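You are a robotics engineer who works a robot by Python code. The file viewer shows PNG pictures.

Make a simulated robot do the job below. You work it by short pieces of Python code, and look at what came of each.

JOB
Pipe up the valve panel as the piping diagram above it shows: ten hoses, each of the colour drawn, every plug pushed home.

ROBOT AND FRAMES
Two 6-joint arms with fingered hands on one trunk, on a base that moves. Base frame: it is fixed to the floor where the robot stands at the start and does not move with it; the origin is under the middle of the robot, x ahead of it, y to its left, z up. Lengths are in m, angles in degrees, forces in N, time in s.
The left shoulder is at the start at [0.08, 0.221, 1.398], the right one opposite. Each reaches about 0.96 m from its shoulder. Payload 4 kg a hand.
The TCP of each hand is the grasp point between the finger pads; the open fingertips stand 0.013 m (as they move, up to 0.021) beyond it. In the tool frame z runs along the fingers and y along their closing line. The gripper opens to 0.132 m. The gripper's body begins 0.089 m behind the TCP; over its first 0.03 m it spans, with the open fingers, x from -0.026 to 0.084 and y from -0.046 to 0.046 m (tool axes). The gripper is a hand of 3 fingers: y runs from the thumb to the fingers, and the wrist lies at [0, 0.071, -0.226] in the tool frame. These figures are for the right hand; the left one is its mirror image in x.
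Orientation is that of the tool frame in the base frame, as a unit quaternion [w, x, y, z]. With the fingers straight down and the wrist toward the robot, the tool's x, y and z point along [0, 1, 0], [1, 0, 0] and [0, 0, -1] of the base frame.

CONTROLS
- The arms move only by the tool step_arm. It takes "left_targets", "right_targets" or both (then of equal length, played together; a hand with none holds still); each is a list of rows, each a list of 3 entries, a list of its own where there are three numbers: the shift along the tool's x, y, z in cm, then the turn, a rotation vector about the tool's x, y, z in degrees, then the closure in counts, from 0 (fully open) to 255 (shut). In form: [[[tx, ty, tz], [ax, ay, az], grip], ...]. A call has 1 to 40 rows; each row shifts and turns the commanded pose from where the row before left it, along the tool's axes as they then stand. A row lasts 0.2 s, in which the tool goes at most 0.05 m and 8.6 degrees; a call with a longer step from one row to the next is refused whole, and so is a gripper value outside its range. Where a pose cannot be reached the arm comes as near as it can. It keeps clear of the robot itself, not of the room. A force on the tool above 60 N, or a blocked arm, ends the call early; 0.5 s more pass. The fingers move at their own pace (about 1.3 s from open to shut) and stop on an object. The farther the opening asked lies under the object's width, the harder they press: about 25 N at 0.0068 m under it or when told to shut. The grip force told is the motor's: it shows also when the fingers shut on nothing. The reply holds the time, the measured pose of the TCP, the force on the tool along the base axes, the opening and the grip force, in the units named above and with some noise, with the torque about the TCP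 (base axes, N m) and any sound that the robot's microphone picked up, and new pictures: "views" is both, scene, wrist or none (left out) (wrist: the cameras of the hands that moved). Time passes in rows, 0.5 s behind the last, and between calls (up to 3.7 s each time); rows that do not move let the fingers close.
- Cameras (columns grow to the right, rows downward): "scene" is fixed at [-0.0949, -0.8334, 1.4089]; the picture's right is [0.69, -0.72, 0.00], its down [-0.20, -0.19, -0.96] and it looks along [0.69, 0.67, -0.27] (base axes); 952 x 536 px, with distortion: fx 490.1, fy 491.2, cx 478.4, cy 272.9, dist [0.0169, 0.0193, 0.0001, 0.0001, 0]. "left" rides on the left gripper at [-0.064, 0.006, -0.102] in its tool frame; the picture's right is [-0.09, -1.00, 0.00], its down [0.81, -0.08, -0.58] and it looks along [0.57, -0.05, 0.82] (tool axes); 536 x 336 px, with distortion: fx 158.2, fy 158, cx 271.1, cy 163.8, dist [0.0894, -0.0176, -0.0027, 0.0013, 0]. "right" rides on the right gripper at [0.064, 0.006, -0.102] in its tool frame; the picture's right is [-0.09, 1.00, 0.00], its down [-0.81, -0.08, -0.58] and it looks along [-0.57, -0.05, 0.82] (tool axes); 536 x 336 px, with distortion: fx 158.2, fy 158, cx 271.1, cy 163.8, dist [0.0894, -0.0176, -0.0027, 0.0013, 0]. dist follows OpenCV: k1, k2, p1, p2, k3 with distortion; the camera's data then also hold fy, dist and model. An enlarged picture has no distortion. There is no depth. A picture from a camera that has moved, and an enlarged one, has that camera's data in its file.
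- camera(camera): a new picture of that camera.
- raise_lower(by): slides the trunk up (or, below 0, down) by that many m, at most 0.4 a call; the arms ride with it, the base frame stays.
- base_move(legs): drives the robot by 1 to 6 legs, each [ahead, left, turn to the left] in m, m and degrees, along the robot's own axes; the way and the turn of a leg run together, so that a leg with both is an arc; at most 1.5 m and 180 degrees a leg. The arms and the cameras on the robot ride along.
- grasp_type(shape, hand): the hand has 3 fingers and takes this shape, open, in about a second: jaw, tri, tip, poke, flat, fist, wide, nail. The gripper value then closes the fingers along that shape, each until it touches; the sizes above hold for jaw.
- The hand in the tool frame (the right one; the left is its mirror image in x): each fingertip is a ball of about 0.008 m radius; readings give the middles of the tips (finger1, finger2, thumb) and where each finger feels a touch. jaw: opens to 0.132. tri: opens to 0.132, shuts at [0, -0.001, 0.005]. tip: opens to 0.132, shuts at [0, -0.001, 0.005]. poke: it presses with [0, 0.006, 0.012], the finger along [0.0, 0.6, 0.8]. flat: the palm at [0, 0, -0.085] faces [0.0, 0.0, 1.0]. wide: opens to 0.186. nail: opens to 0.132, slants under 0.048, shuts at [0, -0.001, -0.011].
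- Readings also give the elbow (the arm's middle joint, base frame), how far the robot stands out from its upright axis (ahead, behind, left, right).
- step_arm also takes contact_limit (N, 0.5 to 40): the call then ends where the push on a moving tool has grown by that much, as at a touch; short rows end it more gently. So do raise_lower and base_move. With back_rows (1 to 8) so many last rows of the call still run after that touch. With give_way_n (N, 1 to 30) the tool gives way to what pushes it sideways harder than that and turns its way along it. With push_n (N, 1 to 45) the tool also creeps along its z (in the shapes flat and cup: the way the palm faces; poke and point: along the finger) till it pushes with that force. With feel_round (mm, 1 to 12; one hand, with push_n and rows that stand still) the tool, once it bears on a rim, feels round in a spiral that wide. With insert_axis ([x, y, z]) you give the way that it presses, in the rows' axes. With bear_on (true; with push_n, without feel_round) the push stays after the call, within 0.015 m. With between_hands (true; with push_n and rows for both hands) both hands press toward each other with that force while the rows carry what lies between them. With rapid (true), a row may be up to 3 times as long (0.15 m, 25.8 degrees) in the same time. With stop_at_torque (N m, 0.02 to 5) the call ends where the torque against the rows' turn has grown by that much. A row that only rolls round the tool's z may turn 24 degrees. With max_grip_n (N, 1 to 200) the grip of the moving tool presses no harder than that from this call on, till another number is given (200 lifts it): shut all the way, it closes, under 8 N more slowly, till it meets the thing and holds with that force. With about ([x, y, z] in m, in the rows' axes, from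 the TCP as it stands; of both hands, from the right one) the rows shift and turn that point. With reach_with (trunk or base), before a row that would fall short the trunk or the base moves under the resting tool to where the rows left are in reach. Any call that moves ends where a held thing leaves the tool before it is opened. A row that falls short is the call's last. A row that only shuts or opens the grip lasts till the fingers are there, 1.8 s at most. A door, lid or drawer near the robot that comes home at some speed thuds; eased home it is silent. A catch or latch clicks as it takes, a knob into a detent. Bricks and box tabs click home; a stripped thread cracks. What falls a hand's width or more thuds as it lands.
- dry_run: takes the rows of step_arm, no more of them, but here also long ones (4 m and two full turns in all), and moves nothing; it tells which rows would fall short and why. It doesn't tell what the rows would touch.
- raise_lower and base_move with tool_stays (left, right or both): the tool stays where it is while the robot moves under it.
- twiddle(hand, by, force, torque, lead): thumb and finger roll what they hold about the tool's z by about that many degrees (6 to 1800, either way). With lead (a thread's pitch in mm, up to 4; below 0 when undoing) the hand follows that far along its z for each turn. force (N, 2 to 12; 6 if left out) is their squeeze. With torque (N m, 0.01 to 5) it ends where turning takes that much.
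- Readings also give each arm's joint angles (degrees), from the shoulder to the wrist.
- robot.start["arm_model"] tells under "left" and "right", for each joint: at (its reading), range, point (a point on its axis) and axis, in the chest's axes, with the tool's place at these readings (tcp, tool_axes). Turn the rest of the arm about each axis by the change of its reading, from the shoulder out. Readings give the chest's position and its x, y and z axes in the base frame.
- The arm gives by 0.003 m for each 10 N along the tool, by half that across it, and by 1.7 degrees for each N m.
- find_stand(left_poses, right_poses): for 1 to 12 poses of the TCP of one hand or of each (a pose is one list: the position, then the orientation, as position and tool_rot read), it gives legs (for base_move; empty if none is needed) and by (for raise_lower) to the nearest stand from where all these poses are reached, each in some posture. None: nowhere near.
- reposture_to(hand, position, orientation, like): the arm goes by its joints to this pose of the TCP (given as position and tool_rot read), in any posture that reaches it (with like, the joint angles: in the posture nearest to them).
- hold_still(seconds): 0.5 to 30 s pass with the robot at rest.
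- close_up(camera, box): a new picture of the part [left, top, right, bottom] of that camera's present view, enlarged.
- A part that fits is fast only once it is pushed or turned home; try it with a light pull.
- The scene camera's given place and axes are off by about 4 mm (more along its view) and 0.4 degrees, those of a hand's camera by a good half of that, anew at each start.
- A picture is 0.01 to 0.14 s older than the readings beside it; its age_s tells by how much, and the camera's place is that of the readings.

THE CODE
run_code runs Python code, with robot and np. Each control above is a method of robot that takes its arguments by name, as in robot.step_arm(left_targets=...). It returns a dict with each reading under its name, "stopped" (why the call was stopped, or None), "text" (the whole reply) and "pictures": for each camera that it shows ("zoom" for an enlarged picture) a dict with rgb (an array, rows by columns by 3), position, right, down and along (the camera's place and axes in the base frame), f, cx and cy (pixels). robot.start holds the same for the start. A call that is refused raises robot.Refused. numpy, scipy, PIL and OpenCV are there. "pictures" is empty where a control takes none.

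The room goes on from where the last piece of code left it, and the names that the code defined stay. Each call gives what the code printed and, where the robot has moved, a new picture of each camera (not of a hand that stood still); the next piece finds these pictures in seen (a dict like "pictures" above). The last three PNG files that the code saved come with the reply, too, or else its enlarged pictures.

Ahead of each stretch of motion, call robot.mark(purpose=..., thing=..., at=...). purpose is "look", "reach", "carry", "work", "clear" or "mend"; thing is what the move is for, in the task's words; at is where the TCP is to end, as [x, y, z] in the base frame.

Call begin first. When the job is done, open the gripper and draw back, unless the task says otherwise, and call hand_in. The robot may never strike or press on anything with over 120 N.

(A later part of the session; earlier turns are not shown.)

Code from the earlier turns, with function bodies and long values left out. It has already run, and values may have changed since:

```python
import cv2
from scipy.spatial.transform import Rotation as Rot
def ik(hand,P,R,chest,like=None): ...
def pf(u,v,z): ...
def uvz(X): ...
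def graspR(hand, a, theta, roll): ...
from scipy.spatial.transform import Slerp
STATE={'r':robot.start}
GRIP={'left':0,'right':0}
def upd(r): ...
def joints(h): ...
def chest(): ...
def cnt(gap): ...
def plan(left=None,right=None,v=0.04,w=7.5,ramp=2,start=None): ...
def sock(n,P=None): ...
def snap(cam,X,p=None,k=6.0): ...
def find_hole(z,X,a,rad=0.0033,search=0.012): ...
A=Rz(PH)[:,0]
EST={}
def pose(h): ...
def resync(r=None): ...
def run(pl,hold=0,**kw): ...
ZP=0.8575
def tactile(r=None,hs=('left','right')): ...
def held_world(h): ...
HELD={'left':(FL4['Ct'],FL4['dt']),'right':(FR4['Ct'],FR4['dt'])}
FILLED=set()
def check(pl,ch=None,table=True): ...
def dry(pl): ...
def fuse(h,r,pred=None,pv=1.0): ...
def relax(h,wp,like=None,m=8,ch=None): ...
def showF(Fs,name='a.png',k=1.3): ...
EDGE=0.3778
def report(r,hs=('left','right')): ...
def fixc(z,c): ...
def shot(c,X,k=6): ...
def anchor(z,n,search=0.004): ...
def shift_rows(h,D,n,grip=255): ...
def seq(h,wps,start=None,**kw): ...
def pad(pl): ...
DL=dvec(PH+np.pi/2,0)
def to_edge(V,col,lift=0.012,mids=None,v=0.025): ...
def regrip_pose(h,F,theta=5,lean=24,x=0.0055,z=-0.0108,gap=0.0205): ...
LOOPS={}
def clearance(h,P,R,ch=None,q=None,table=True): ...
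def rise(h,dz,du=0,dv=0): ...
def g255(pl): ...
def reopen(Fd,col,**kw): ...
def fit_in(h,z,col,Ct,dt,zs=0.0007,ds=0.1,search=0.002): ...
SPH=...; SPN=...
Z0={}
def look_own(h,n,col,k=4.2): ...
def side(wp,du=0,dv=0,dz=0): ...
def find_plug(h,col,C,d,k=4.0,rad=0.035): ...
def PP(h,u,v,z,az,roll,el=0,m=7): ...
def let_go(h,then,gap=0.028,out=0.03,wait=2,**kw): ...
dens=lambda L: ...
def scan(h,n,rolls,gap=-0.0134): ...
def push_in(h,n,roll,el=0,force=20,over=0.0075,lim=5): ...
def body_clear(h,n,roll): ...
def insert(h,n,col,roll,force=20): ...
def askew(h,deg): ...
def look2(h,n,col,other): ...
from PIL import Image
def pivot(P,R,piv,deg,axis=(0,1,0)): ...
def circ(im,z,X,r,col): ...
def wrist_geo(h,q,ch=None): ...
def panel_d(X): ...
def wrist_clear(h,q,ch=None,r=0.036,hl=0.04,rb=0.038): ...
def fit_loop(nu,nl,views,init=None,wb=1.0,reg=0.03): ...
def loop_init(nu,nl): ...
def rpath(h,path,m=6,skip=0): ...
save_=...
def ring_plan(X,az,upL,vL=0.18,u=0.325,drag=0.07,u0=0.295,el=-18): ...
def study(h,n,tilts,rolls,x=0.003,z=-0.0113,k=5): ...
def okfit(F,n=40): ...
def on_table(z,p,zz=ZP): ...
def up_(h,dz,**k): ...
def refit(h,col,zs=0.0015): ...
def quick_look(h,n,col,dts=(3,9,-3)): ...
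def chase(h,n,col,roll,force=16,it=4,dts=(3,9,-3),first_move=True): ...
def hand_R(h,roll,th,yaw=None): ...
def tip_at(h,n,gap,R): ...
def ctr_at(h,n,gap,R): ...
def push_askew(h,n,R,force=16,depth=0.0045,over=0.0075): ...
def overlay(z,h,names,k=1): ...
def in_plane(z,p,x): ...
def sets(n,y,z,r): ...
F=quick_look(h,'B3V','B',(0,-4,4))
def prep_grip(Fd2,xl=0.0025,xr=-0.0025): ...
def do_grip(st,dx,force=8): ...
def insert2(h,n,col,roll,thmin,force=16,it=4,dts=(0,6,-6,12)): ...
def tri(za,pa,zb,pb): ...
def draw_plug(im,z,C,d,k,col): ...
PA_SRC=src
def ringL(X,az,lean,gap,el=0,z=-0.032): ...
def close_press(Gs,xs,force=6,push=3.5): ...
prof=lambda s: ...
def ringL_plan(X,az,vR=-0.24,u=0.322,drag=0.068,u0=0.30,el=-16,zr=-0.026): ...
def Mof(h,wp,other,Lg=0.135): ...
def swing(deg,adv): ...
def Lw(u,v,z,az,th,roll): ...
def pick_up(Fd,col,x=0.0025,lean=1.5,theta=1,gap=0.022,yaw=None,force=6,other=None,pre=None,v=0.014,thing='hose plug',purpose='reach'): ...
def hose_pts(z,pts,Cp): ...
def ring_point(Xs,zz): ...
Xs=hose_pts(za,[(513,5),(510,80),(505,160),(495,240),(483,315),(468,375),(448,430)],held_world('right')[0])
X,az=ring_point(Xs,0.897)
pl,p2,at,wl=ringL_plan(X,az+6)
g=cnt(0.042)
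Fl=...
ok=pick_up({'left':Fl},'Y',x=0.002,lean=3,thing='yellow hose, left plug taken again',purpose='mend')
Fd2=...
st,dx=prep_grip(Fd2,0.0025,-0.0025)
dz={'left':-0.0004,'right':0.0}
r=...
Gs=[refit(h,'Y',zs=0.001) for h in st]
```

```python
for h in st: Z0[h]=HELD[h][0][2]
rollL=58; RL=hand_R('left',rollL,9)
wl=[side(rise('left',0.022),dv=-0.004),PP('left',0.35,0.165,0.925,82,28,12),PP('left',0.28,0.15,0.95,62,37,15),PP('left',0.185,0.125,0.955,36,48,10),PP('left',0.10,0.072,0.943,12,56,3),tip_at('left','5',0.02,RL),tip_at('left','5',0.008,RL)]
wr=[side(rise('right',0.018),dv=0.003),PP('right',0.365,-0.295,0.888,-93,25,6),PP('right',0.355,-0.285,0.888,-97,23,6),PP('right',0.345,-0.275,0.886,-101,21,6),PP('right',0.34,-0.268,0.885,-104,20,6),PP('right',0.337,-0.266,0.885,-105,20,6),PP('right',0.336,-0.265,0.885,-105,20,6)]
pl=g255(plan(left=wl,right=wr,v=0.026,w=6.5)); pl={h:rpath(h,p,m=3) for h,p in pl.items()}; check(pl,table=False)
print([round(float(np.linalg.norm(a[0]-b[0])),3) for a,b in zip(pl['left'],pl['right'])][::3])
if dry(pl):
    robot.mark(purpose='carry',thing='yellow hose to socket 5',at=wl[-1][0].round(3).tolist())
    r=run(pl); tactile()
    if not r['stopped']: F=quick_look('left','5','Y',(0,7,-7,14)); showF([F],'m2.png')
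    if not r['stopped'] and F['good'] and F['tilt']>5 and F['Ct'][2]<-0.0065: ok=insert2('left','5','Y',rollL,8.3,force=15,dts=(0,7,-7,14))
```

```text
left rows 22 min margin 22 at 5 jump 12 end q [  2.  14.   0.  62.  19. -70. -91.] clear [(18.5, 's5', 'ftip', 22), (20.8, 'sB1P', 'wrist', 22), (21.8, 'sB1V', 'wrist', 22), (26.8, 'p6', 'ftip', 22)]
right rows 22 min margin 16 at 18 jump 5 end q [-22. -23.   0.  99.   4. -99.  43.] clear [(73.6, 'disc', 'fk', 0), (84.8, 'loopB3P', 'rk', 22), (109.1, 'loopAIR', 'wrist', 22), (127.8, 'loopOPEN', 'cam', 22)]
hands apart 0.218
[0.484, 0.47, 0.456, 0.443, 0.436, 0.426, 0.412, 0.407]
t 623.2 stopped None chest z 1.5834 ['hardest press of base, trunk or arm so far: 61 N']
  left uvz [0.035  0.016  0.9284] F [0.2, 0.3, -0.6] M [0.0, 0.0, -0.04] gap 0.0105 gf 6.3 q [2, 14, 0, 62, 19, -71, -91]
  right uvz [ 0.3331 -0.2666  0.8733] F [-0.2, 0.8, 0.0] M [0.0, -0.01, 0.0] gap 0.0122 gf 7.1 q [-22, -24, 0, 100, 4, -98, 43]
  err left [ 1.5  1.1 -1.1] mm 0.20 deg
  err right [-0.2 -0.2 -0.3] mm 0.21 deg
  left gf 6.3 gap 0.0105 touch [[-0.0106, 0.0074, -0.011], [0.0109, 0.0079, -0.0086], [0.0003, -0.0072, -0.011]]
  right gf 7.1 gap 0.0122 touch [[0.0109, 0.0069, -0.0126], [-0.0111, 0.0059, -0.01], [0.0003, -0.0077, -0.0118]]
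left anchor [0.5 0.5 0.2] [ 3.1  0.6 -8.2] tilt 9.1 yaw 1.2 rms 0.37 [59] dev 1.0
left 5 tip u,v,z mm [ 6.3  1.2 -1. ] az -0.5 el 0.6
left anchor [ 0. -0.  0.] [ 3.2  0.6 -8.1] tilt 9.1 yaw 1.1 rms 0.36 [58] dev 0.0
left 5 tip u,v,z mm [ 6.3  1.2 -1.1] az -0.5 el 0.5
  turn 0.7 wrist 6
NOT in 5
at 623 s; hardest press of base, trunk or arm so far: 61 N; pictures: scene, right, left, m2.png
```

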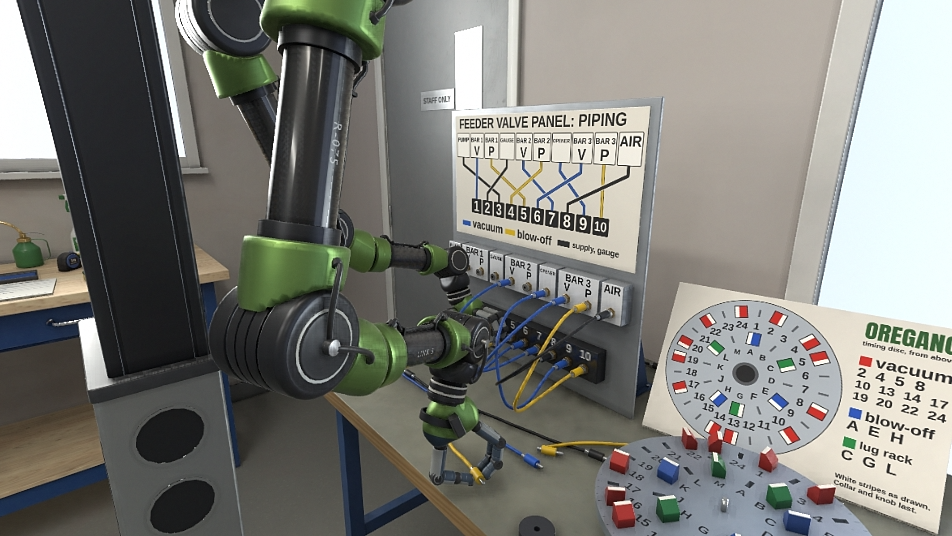

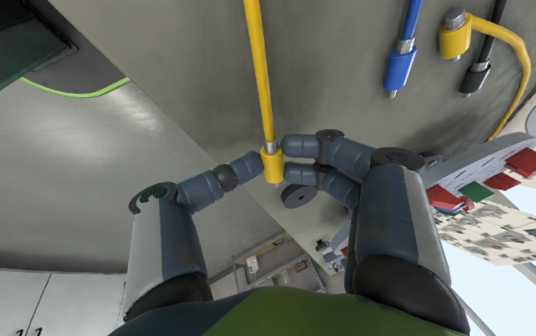

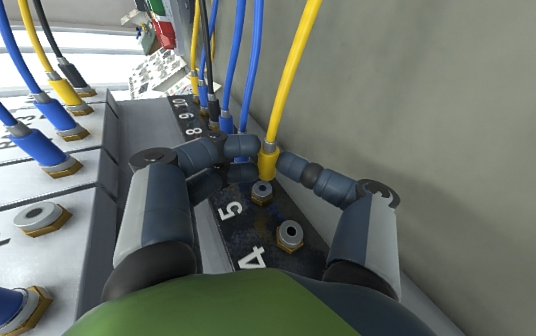

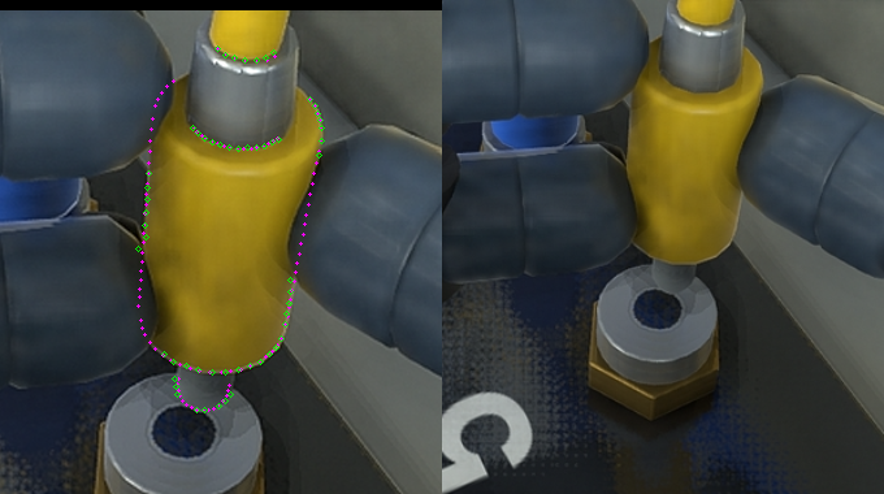

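```python
h='left'
for ro in(55,58,62,66):
    R_=hand_R(h,ro,10.3,yaw=0); e=ctr_at(h,'5',-0.0134,R_); q=ik(h,e[0],R_,chest(),joints(h)); print(ro,wrist_clear(h,q)[0],[c for c in clearance(h,e[0],R_,q=q) if c[2] not in('wrist','flange2')][:3])
R_=hand_R(h,60,10.3,yaw=0); ok=push_askew(h,'5',R_,force=15); z=shot(h,sock('5')-A*0.013,4.2); save_(z,'m2.png',1); print(ok)
```

```text
55 (np.float64(10.2), 'sB1P', 'wball') [(-1.3, 's5', 'ftip'), (9.7, 'lowblock', 'fdj'), (13.1, 's4', 'tdj')]
58 (np.float64(11.1), 'sB1P', 'wball') [(-1.3, 's5', 'ftip'), (9.7, 'lowblock', 'fdj'), (14.1, 's4', 'tdj')]
62 (np.float64(14.8), 'sB1P', 'wball') [(-1.3, 's5', 'ftip'), (9.7, 'lowblock', 'fdj'), (15.6, 's4', 'tdj')]
66 (np.float64(16.4), 'sB1V', 'wball') [(-1.3, 's5', 'ftip'), (9.7, 'lowblock', 'fdj'), (13.9, 's3', 'body1')]
624.3 None [-1.2 -0.9  0.2] 0.0103
625.0 None [-4.4  0.6 -1.9] 0.0101 lat 0.0007756253459231154
more 17.712955056714936
t 627.0 stopped None chest z 1.5838 ['left_mean force: [-22.47, 2.75, 4.74]', 'right_mean force: [0.05, 0.56, -0.52]', 'hardest press of base, trunk or arm so far: 61 N']
  left uvz [0.0154 0.0143 0.9292] F [-22.4, 3.5, 4.9] M [0.02, -0.27, 0.12] gap 0.0107 gf 14.7 q [2, 18, 0, 55, 21, -67, -92]
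  left gf 14.7 gap 0.0107 touch [[-0.0106, 0.0068, -0.0123], [0.0154, 0.0088, -0.0067], [-0.0009, -0.0068, -0.0114]]
left 5 tip u,v,z mm [-12.7  -0.7  -0.9] az -0.2 el 0.1
False
at 627 s; hardest press of base, trunk or arm so far: 61 N; pictures: scene, right, left, m2.png
```

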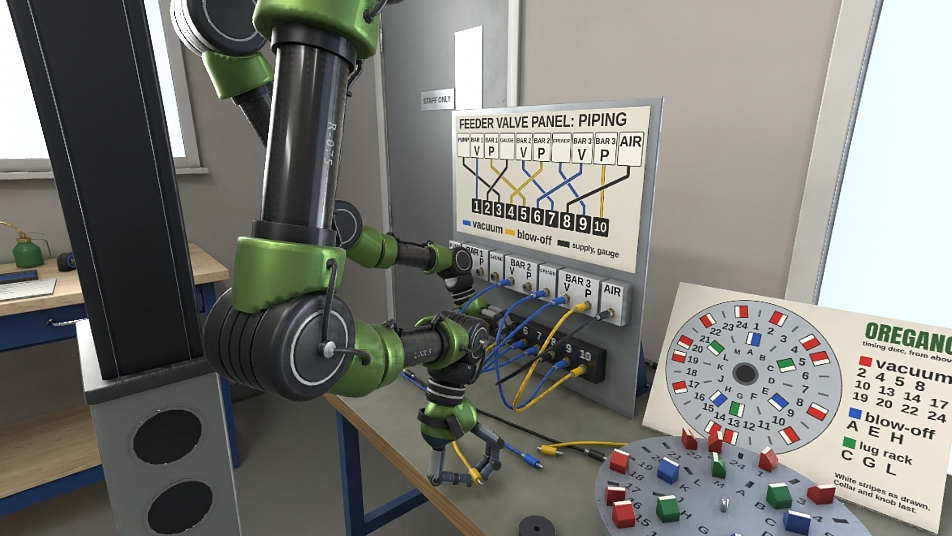

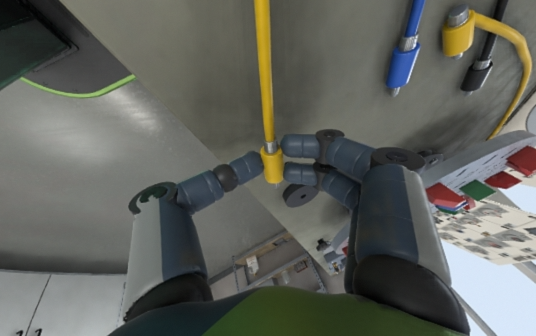

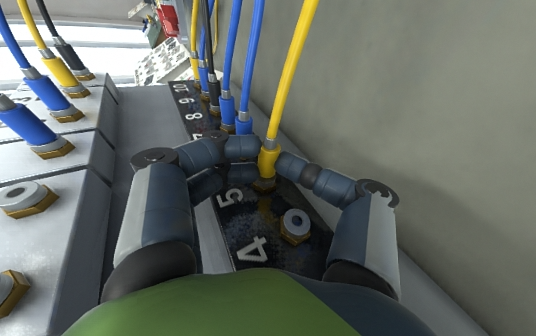

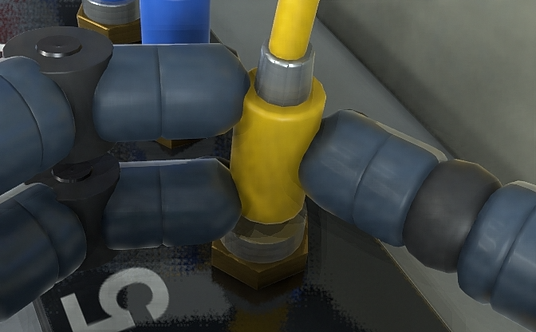

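```python
z=shot(h,sock('5')-A*0.016,4.2); G=fit_in(h,z,'Y',HELD[h][0]+[-0.001,0,0],HELD[h][1],zs=0.001,ds=0.08); print((G['Ct']*1000).round(1),'%.1f %.1f %.2f'%(G['tilt'],G['yaw'],G['rms']),G['n'],((uvz(G['C']+G['d']*0.0264)-uvz(sock('5')))*1000).round(1),np.degrees(np.arccos(G['d']@A)).round(1)); showF([G],'m2.png')
im=cv2.resize(z['rgb'],None,fx=2,fy=2,interpolation=cv2.INTER_CUBIC); circ(im,z,sock('5'),0.009,(255,0,0)); circ(im,z,sock('4'),0.009,(255,0,0)); Image.fromarray(im).save('m1.png')
z4=shot(h,(sock('5')+sock('4'))/2,3.6); print(find_hole(z4,sock('4'),A,search=0.004), anchor(z4,'4')[1])
```

```text
[-0.1  0.6 -8.6] 10.4 1.9 0.63 [49] [-9.3 -1.2 -0.2] 2.0
(array([331.4394, 257.1976]), np.float32(0.88092)) [0.0004 0.0008 0.0001]
at 627 s; hardest press of base, trunk or arm so far: 61 N; pictures: m2.png, m1.png
```

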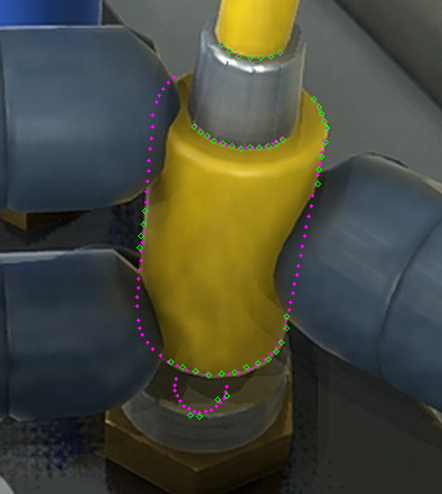

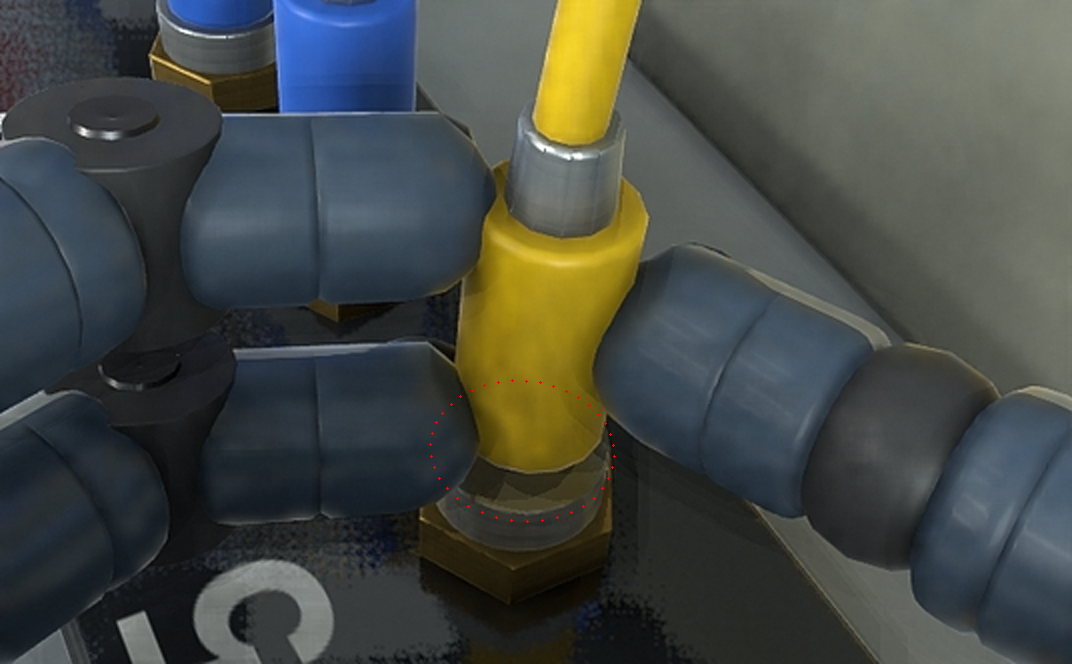

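```python
def repush2(h,n,col,back,force=20,push=0.0135):
    F_=max(0,-np.array(STATE['r'][h+'_contact_force'])@A); b=F_*0.00058; g=cnt(0.0175)
    rows=shift_rows(h,-A*b,1)+[[[0,0,0],[0,0,0],g]]+shift_rows(h,-A*back,1,g)
    r=upd(robot.step_arm(**{h+'_targets':rows})); fuse(h,r); report(r,[h])
    if 'snap' in r['text']: FILLED.add(n); GRIP[h]=g; return True
    z=shot(h,sock(n)-A*0.016,4.2); P,R=pose(h); G=fit_in(h,z,col,R.T@(sock(n)-A*0.0168-P),R.T@A,zs=0.001,ds=0.08); dep=-(uvz(G['C']+G['d']*0.0264)[0]); print((G['Ct']*1000).round(1),'%.1f %.1f %.2f'%(G['tilt'],G['yaw'],G['rms']),G['n'],'depth',dep)
    if not okfit(G) or dep<0.007: showF([G],'m2.png'); GRIP[h]=g; return False
    robot.mark(purpose='work',thing='plug into socket '+n,at=(P+A*0.004).round(3).tolist()); HELD[h]=(G['Ct'],G['dt'])
    r=upd(robot.step_arm(**{h+'_targets':[[[0,0,0],[0,0,0],255]]*2+shift_rows(h,A*push,3)},max_grip_n=force)); ok='snap' in r['text']; fuse(h,r); report(r,[h]); tactile(hs=[h])
    z=shot(h,sock(n)-A*0.013,4.2); showF([G,dict(im=cv2.resize(z['rgb'][:,120:417],(340,380)))],'m2.png')
    if ok: FILLED.add(n)
    return ok
ok=repush2('left','5','Y',0.0056); print(ok)
```

```text
t 629.3 stopped None chest z 1.5836 ['hardest press of base, trunk or arm so far: 61 N']
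  left uvz [0.0223 0.0137 0.9305] F [-0.4, -0.3, -0.5] M [0.0, 0.01, 0.03] gap 0.0174 gf 0.0 q [3, 15, 0, 59, 21, -68, -91]
[ 6.7 -0.1 -6.5] 10.1 1.6 0.59 [79] depth 0.00949941670664792
t 631.0 stopped None chest z 1.5834 ['heard: snap', 'hardest press of base, trunk or arm so far: 61 N']
  left uvz [0.0179 0.0147 0.9302] F [-16.5, 1.4, 3.9] M [-0.02, -0.17, 0.08] gap 0.0095 gf 19.8 q [3, 17, 0, 56, 21, -67, -92]
  left gf 19.8 gap 0.0095 touch [[-0.0084, 0.0078, -0.0105], [0.0121, 0.0088, -0.0084], [0.0005, -0.0062, -0.0111]]
True
at 631 s; hardest press of base, trunk or arm so far: 61 N; pictures: scene, m2.png
```

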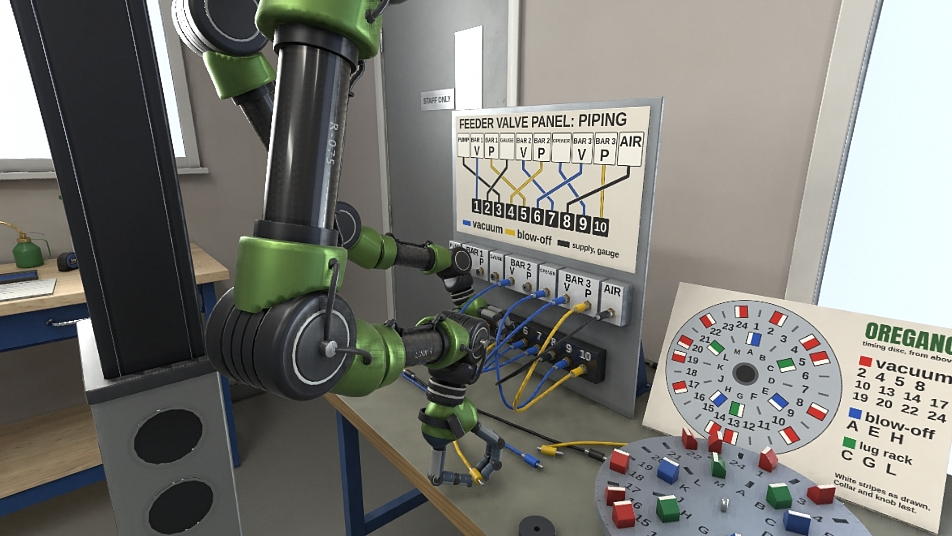

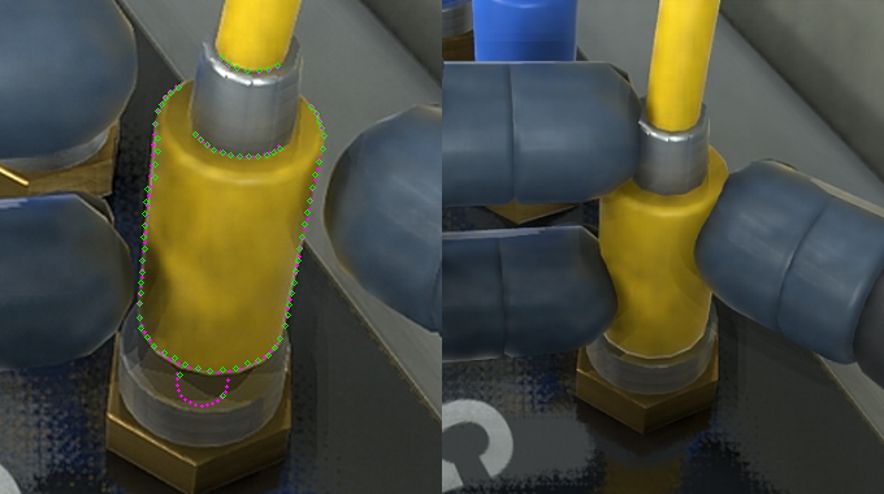

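```python
G=refit('right','Y',zs=0.0006); rollR=35; g=cnt(0.028); RB=hand_R('right',rollR,max(G['tilt'],3))
parkL=relax('left',ringL(pf(0.24,0.28,1.02),70,26,0.04,el=-5),m=7); Rex=graspR('left',A,16,66)
pL=rpath('left',let_go('left',[(pf(0.055,0.12,0.94),Rex,g),relax('left',(pf(0.15,0.22,0.96),Slerp([0,1],Rot.from_matrix([Rex,parkL[1]]))(0.5).as_matrix(),g)),parkL],v=0.032),m=4,skip=4)
wR=[PP('right',0.345,-0.16,0.935,-97,27,15,m=5),PP('right',0.33,-0.04,1.01,-80,36,24,m=5),PP('right',0.25,0.075,1.085,-45,38,20,m=5),PP('right',0.11,0.13,1.093,-9,35,7,m=5),tip_at('right','B1P',0.02,RB),tip_at('right','B1P',0.008,RB)]
pR=rpath('right',seq('right',wR,v=0.028,w=6.5),m=4); print(len(pL),len(pR))
pl=pad({'left':pL,'right':[pR[0]]*3+pR}); check(pl); print(dry(pl))
e=ctr_at('right','B1P',-0.0134-0.009,RB); q=ik('right',e[0],e[1],chest(),np.array([-40,45,0,45,-10,-95,-60.])); print(q.round(0))
```

```text
right [ -2.4   0.2 -11. ] tilt 7.5 yaw 0.7 rms 0.33 [63]
19 27
left rows 29 min margin 7 at 18 jump 8 end q [  30.  -13.    0.  112.   -8. -108.  -52.] clear [(-3.3, 's5', 'ftip', 0), (-2.5, 'p5', 'rtip', 0), (-1.6, 'sB1V', 'wrist', 0), (0.2, 'sB1P', 'flange2', 0)]
right rows 29 min margin 4 at 14 jump 10 end q [-39.  35.   0.  60.  -7. -94. -47.] clear [(17.0, 'sB1P', 'ftip', 29), (21.4, 'table', 'ttip', 0), (28.4, 'pB2V', 'tk', 29), (29.0, 'upblock', 'fdj', 29)]
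hands apart 0.097
True
[-37.  40.   0.  51.  -7. -90. -48.]
at 631 s; hardest press of base, trunk or arm so far: 61 N; pictures: scene, 1644_zoom.png
```

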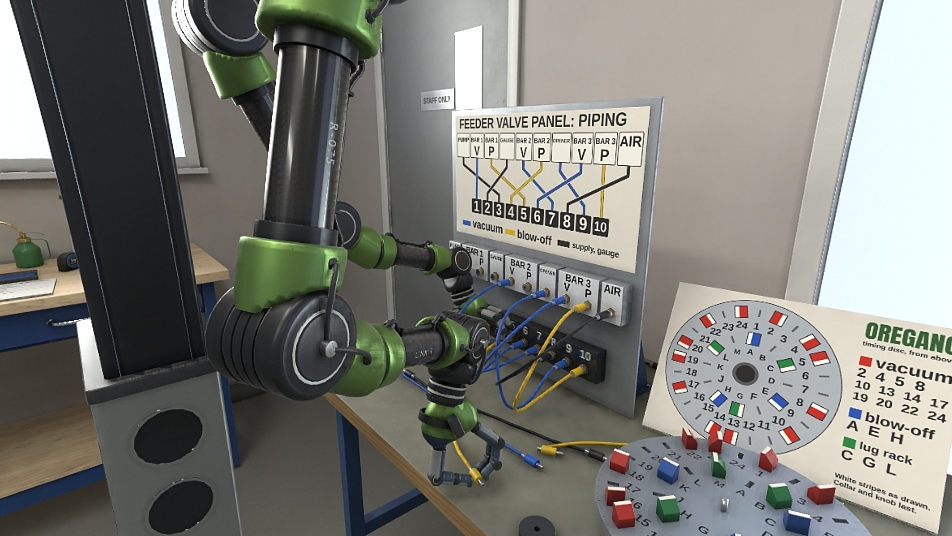

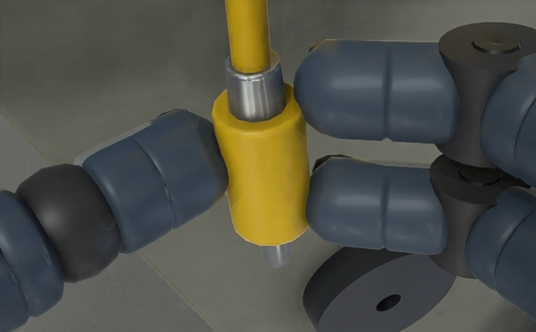

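```python
src=PA_SRC.replace("and 9<f<20 and 'leant' not in r['text']:","and 9<f<20 and 'leant' not in r['text'] and not bottomed(h,r):"); exec(src); PA_SRC=src
def bottomed(h,r):
    t=r[h+'_touch']; return t is not None and t[1] is not None and abs(t[1][0])>0.0135
def finish(h,n,col):
    z=shot(h,sock(n)-A*0.016,4.2); G=fit_in(h,z,col,HELD[h][0],HELD[h][1],zs=0.001,ds=0.08); dep=-uvz(G['C']+G['d']*0.0264)[0]; ang=np.degrees(np.arccos(G['d']@A)); print('finish',(G['Ct']*1000).round(1),G['n'],'%.2f'%G['rms'],'depth',dep,'angle',ang)
    if okfit(G) and dep>0.0085 and ang<5 and abs(G['Ct'][0])<0.004: return repush2(h,n,col,0.0056-G['Ct'][0]*(1 if h=='left' else -1))
    showF([G],'m2.png'); return False
robot.mark(purpose='carry',thing='yellow hose, second plug to BAR 1 P',at=wR[-1][0].round(3).tolist())
r=run(pl,max_grip_n=6.5); tactile(hs=['right']); ok=False
if not r['stopped']:
    F=quick_look('right','B1P','Y',(0,7,-7,14)); showF([F],'m2.png')
    if F['good'] and F['tilt']>-3 and -0.013<F['Ct'][2]<-0.007:
        ok=insert2('right','B1P','Y',rollR,1,force=21,dts=(0,7,-7,14))
        if not ok and -np.array(STATE['r']['right_contact_force'])@A>9: ok=finish('right','B1P','Y')
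print(ok)
```

```text
t 638.2 stopped None chest z 1.5839 ['hardest press of base, trunk or arm so far: 61 N']
  left uvz [0.229  0.2723 0.9915] F [-0.7, -0.2, -0.1] M [0.0, -0.02, 0.0] gap 0.0397 gf 0.1 q [30, -14, 0, 113, -8, -107, -53]
  right uvz [0.0361 0.1463 1.0648] F [-0.2, -0.1, 0.0] M [-0.02, -0.01, -0.01] gap 0.0116 gf 7.0 q [-39, 34, 0, 63, -7, -95, -47]
  err left [-1.4 -0.4  0.2] mm 0.11 deg
  err right [-0.8  0.1 -0.8] mm 0.17 deg
  right gf 7.0 gap 0.0116 touch [[0.012, 0.0071, -0.012], [-0.0112, 0.0068, -0.0098], [-0.0005, -0.0082, -0.0112]]
right anchor [ 0.8 -0.   1.2] [ -2.    0.3 -10.8] tilt 8.5 yaw 0.9 rms 0.43 [56] dev 1.0
right B1P tip u,v,z mm [ 8.3  0.6 -0.3] az 0.8 el -0.9
right anchor [-0.  0.  0.] [ -2.1   0.3 -10.7] tilt 8.5 yaw 1.0 rms 0.45 [56] dev 0.1
right B1P tip u,v,z mm [ 8.2  0.6 -0.3] az 0.8 el -0.8
  turn 1.1 wrist 35
639.2 None [-2.7  0.3 -0.2] 0.0117
640.2 None [-4.3  0.7 -0.5] 0.0117 lat 6.080054206964701e-07
t 641.5 stopped None chest z 1.584 ['hardest press of base, trunk or arm so far: 61 N']
  right uvz [0.0161 0.1477 1.0643] F [-20.3, 0.8, 0.9] M [-0.06, -0.27, -0.05] gap 0.0113 gf 21.5 q [-38, 37, 0, 56, -8, -92, -47]
  right gf 21.5 gap 0.0113 touch [[0.0116, 0.0064, -0.0122], [-0.0136, 0.0095, -0.0105], [-0.0003, -0.0061, -0.014]]
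right B1P tip u,v,z mm [-10.8   1.9  -1.7] az 0.5 el -0.2
NOT in B1P
finish [ -1.2   1.2 -11.1] [45] 0.32 depth 0.009837463015916972 angle 2.317972734750576
t 642.9 stopped None chest z 1.584 ['hardest press of base, trunk or arm so far: 61 N']
  right uvz [0.0205 0.1475 1.0643] F [0.7, 0.2, 0.2] M [0.05, 0.01, 0.0] gap 0.0168 gf 0.0 q [-38, 35, 0, 60, -8, -93, -46]
[ -6.8   0.7 -10.6] 7.1 0.5 0.39 [73] depth 0.011105265913565735
t 645.1 stopped None chest z 1.5832 ['heard: snap', 'hardest press of base, trunk or arm so far: 61 N']
  right uvz [0.0167 0.1486 1.0645] F [-18.8, 4.7, 1.6] M [-0.04, -0.24, -0.13] gap 0.0105 gf 19.9 q [-38, 37, 0, 56, -8, -92, -47]
  right gf 19.9 gap 0.0105 touch [[0.0078, 0.0049, -0.0117], [-0.0121, 0.0054, -0.0116], [0.0001, -0.008, -0.0131]]
True
at 645 s; hardest press of base, trunk or arm so far: 61 N; pictures: scene, right, left, m2.png
```

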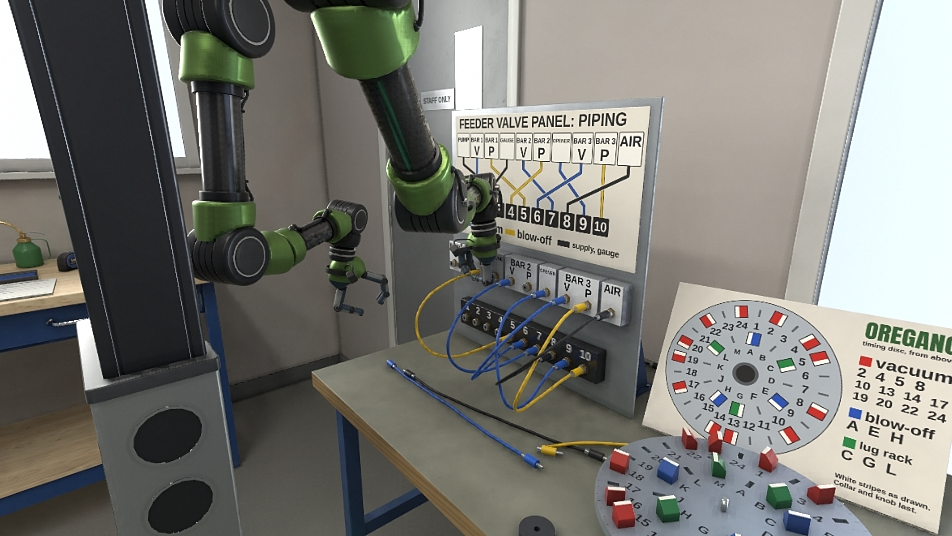

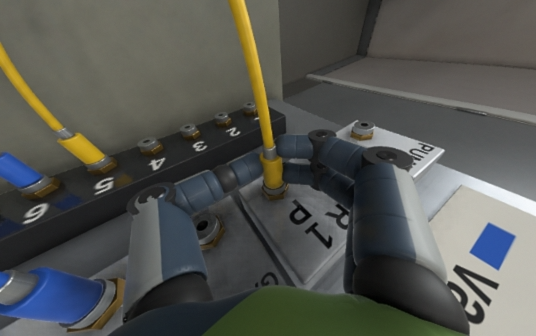

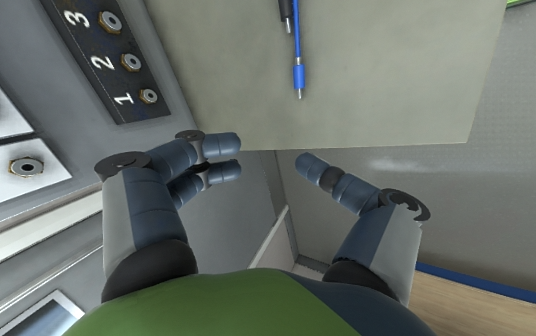

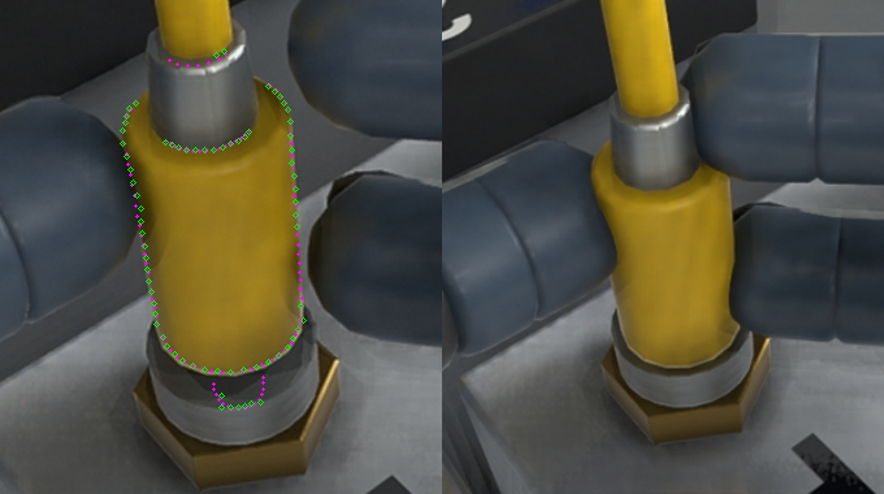

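```python
import inspect
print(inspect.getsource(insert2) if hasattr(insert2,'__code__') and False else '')
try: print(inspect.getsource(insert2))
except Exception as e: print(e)
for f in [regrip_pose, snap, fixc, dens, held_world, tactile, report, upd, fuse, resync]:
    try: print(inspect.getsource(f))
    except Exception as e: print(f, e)
zs=shot('scene',pf(0.15,0.0,0.93),2.2); save_(zs,'m1.png',1.3)
zl=fixc(robot.camera(camera='left')['pictures']['left'],'left'); save_(zl,'m2.png',2)
zr=fixc(robot.camera(camera='right')['pictures']['right'],'right'); save_(zr,'m3.png',2)
print(STATE['r']['robot x, y, heading'], joints('left'), joints('right'))
```

```text
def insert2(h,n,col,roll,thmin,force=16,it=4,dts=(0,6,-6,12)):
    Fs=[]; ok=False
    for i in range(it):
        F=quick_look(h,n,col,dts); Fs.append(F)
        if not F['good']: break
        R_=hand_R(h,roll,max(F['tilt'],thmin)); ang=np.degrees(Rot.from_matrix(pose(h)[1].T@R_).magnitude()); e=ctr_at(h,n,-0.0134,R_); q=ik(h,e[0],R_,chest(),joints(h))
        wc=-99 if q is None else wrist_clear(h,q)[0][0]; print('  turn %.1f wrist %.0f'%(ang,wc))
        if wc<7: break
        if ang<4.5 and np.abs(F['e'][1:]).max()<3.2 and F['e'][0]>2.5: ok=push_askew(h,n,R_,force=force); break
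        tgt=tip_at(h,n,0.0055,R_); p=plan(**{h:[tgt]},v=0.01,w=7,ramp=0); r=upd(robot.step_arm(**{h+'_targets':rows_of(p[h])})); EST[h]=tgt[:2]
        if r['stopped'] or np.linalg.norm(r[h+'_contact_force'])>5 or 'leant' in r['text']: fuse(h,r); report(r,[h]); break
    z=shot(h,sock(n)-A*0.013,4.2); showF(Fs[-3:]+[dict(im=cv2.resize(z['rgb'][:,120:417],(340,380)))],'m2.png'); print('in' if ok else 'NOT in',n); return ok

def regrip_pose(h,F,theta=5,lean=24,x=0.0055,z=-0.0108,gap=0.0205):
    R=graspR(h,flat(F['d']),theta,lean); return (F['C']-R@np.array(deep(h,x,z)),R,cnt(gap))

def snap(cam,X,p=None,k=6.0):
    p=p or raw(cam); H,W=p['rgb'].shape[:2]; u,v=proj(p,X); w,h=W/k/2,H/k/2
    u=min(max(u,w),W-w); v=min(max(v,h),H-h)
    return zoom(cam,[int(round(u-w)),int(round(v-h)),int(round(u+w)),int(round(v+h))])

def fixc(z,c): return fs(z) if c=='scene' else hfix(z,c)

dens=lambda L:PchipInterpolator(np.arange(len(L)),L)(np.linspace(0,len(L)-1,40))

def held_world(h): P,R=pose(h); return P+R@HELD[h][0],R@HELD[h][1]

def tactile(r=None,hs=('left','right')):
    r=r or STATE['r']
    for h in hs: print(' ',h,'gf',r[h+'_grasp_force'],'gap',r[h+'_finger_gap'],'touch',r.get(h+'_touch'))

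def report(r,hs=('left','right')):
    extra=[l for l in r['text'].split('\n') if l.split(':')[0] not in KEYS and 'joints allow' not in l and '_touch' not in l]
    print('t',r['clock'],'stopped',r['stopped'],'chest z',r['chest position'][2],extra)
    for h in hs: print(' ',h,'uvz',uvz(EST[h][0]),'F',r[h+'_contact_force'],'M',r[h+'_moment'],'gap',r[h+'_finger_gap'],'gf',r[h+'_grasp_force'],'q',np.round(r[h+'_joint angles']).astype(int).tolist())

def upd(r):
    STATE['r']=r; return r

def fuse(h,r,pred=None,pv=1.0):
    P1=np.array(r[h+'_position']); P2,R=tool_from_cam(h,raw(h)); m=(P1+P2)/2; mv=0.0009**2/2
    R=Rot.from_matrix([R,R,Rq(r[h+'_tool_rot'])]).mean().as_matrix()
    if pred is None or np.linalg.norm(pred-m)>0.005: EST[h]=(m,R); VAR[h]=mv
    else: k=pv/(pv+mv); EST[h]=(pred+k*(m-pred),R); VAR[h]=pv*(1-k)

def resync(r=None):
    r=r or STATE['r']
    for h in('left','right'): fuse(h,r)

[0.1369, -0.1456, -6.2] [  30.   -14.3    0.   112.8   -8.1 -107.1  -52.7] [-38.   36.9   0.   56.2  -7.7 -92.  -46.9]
at 645 s; hardest press of base, trunk or arm so far: 61 N; pictures: m1.png, m2.png, m3.png
```

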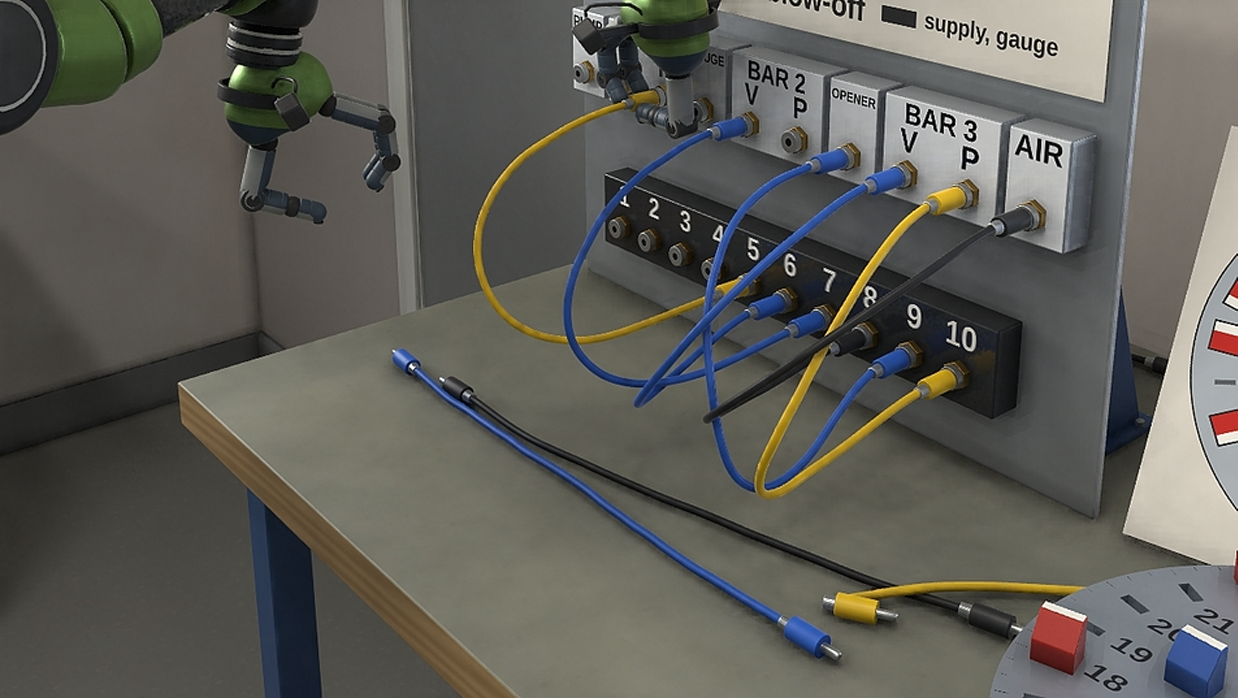

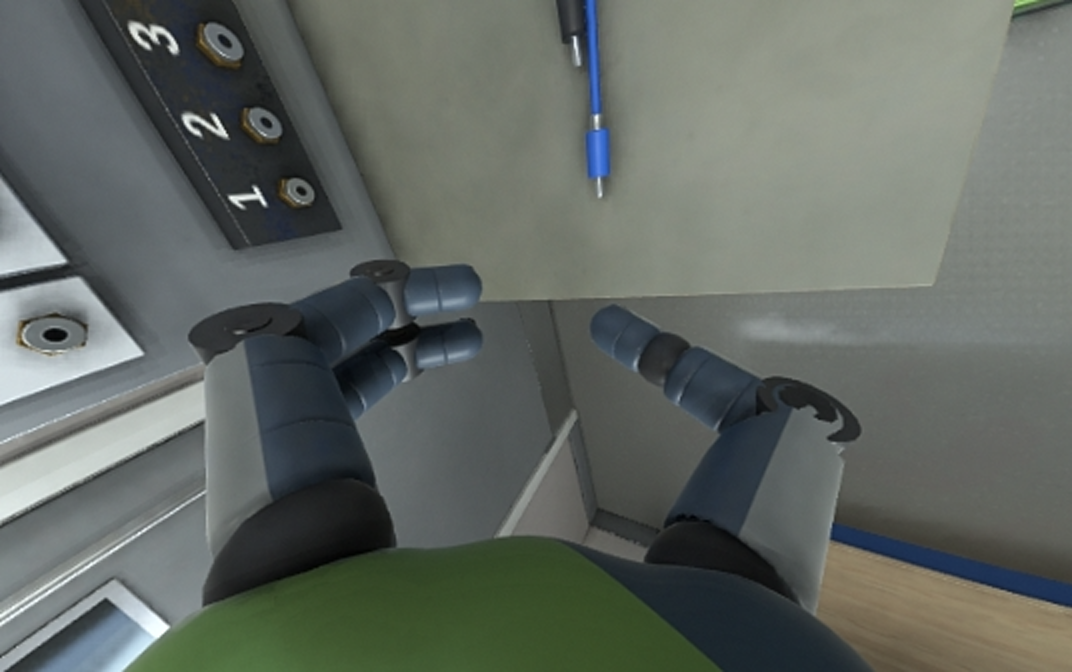

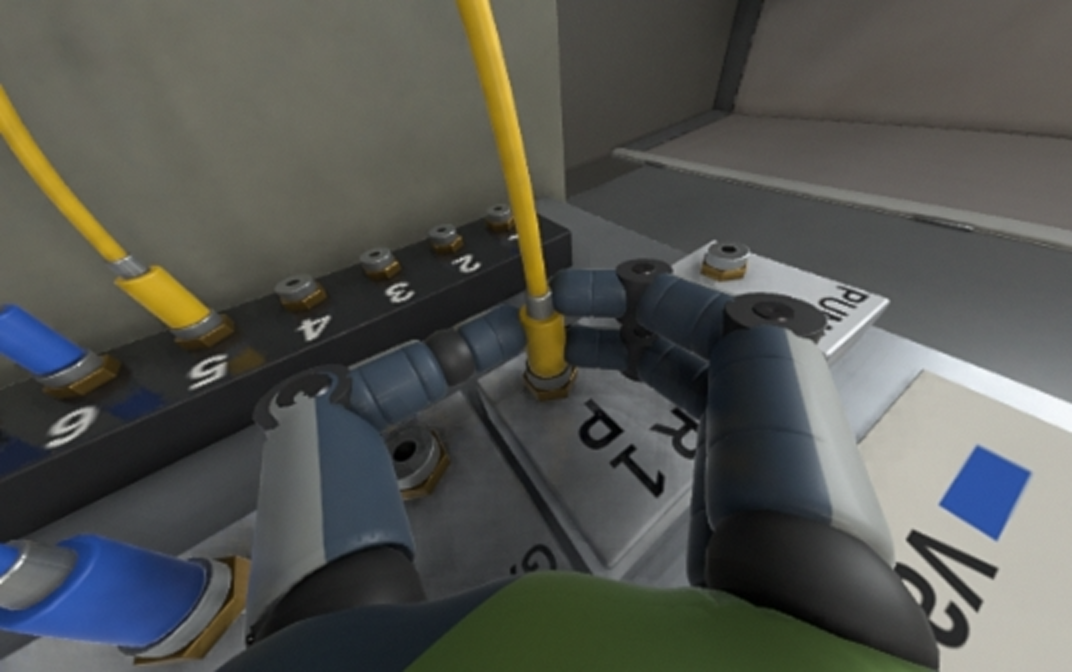

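```python
pts=np.array([(712,293),(690,303),(650,322),(600,337),(560,340),(520,326),(490,295),(477,250),(485,200),(515,160),(560,130),(610,107)])/1.3
L=fit_loop('B1P','5',[(zs,pts)],init=loop_init('B1P','5')); LOOPS['B1P']=dens(L)
for k,Lp in LOOPS.items(): print(k, Lp[::4].round(3).tolist())
zy=shot('scene',pf(0.12,-0.32,0.86),6); save_(zy,'m1.png',1.3)
zy2=shot('scene',pf(0.0,-0.5,0.88),2.5); save_(zy2,'m2.png',1.3)
print(SPH.round(3),SPN)
```

```text
B1P cost 39.7 apex [0.202 0.111 0.969] lowest [0.151 0.049 0.921] v range 0.022 0.149
B3P [[0.034, -0.198, 0.935], [0.073, -0.187, 0.914], [0.116, -0.183, 0.899], [0.16, -0.189, 0.899], [0.194, -0.204, 0.925], [0.201, -0.22, 0.966], [0.181, -0.229, 1.006], [0.148, -0.227, 1.037], [0.109, -0.216, 1.058], [0.067, -0.204, 1.071]]
OPEN [[0.034, -0.154, 0.935], [0.069, -0.156, 0.906], [0.111, -0.158, 0.887], [0.155, -0.158, 0.891], [0.184, -0.154, 0.924], [0.188, -0.143, 0.968], [0.174, -0.124, 1.007], [0.148, -0.104, 1.039], [0.112, -0.089, 1.062], [0.068, -0.083, 1.074]]
AIR [[0.034, -0.11, 0.935], [0.079, -0.105, 0.928], [0.124, -0.11, 0.925], [0.166, -0.126, 0.933], [0.194, -0.153, 0.955], [0.2, -0.186, 0.986], [0.183, -0.218, 1.014], [0.151, -0.24, 1.037], [0.111, -0.251, 1.056], [0.068, -0.253, 1.069]]
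B2V [[0.034, -0.066, 0.935], [0.077, -0.058, 0.924], [0.12, -0.046, 0.914], [0.164, -0.033, 0.915], [0.2, -0.021, 0.938], [0.209, -0.012, 0.98], [0.189, -0.005, 1.02], [0.153, 0.003, 1.047], [0.111, 0.013, 1.062], [0.068, 0.023, 1.071]]
B3V [[0.034, -0.022, 0.935], [0.077, -0.02, 0.92], [0.121, -0.027, 0.909], [0.162, -0.046, 0.911], [0.191, -0.074, 0.932], [0.198, -0.103, 0.965], [0.181, -0.126, 1.0], [0.15, -0.14, 1.031], [0.111, -0.144, 1.053], [0.067, -0.143, 1.068]]
B1P [[0.034, 0.022, 0.935], [0.079, 0.028, 0.929], [0.123, 0.038, 0.922], [0.164, 0.056, 0.923], [0.194, 0.085, 0.94], [0.201, 0.115, 0.973], [0.185, 0.137, 1.009], [0.152, 0.148, 1.038], [0.111, 0.149, 1.058], [0.068, 0.144, 1.07]]
[[ 0.012  0.014 -0.011  0.008]
 [-0.012  0.014 -0.011  0.008]
 [ 0.    -0.014 -0.012  0.008]
 [ 0.012  0.036 -0.016  0.01 ]
 [-0.012  0.036 -0.016  0.01 ]
 [ 0.012  0.056 -0.043  0.012]
 [-0.012  0.056 -0.043  0.012]
 [ 0.012  0.046 -0.062  0.012]
 [-0.012  0.046 -0.062  0.012]
 [ 0.012  0.03  -0.088  0.013]
 [-0.012  0.03  -0.088  0.013]
 [ 0.    -0.03  -0.024  0.01 ]
 [ 0.    -0.058 -0.046  0.012]
 [ 0.    -0.043 -0.06   0.012]
 [ 0.    -0.03  -0.088  0.012]
 [ 0.    -0.016 -0.112  0.026]
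 [ 0.     0.018 -0.115  0.028]
 [ 0.     0.015 -0.145  0.028]
 [ 0.066  0.006 -0.104  0.018]
 [ 0.     0.026 -0.172  0.036]
 [ 0.     0.045 -0.195  0.045]
 [ 0.     0.071 -0.226  0.058]
 [ 0.012  0.043 -0.024  0.01 ]
 [-0.012  0.043 -0.024  0.01 ]
 [ 0.012  0.049 -0.033  0.01 ]
 [-0.012  0.049 -0.033  0.01 ]
 [ 0.    -0.044 -0.035  0.01 ]
 [ 0.012  0.025 -0.013  0.008]
 [-0.012  0.025 -0.013  0.008]] ['rtip', 'ftip', 'ttip', 'rdj', 'fdj', 'rk', 'fk', 'rp', 'fp', 'rroot', 'froot', 'tdj', 'tk', 'tp', 'troot', 'body1', 'body2', 'body3', 'cam', 'flange1', 'flange2', 'wrist', 'rm1', 'fm1', 'rm2', 'fm2', 'tm', 'rd', 'fd']
at 645 s; hardest press of base, trunk or arm so far: 61 N; pictures: m1.png, m2.png
```

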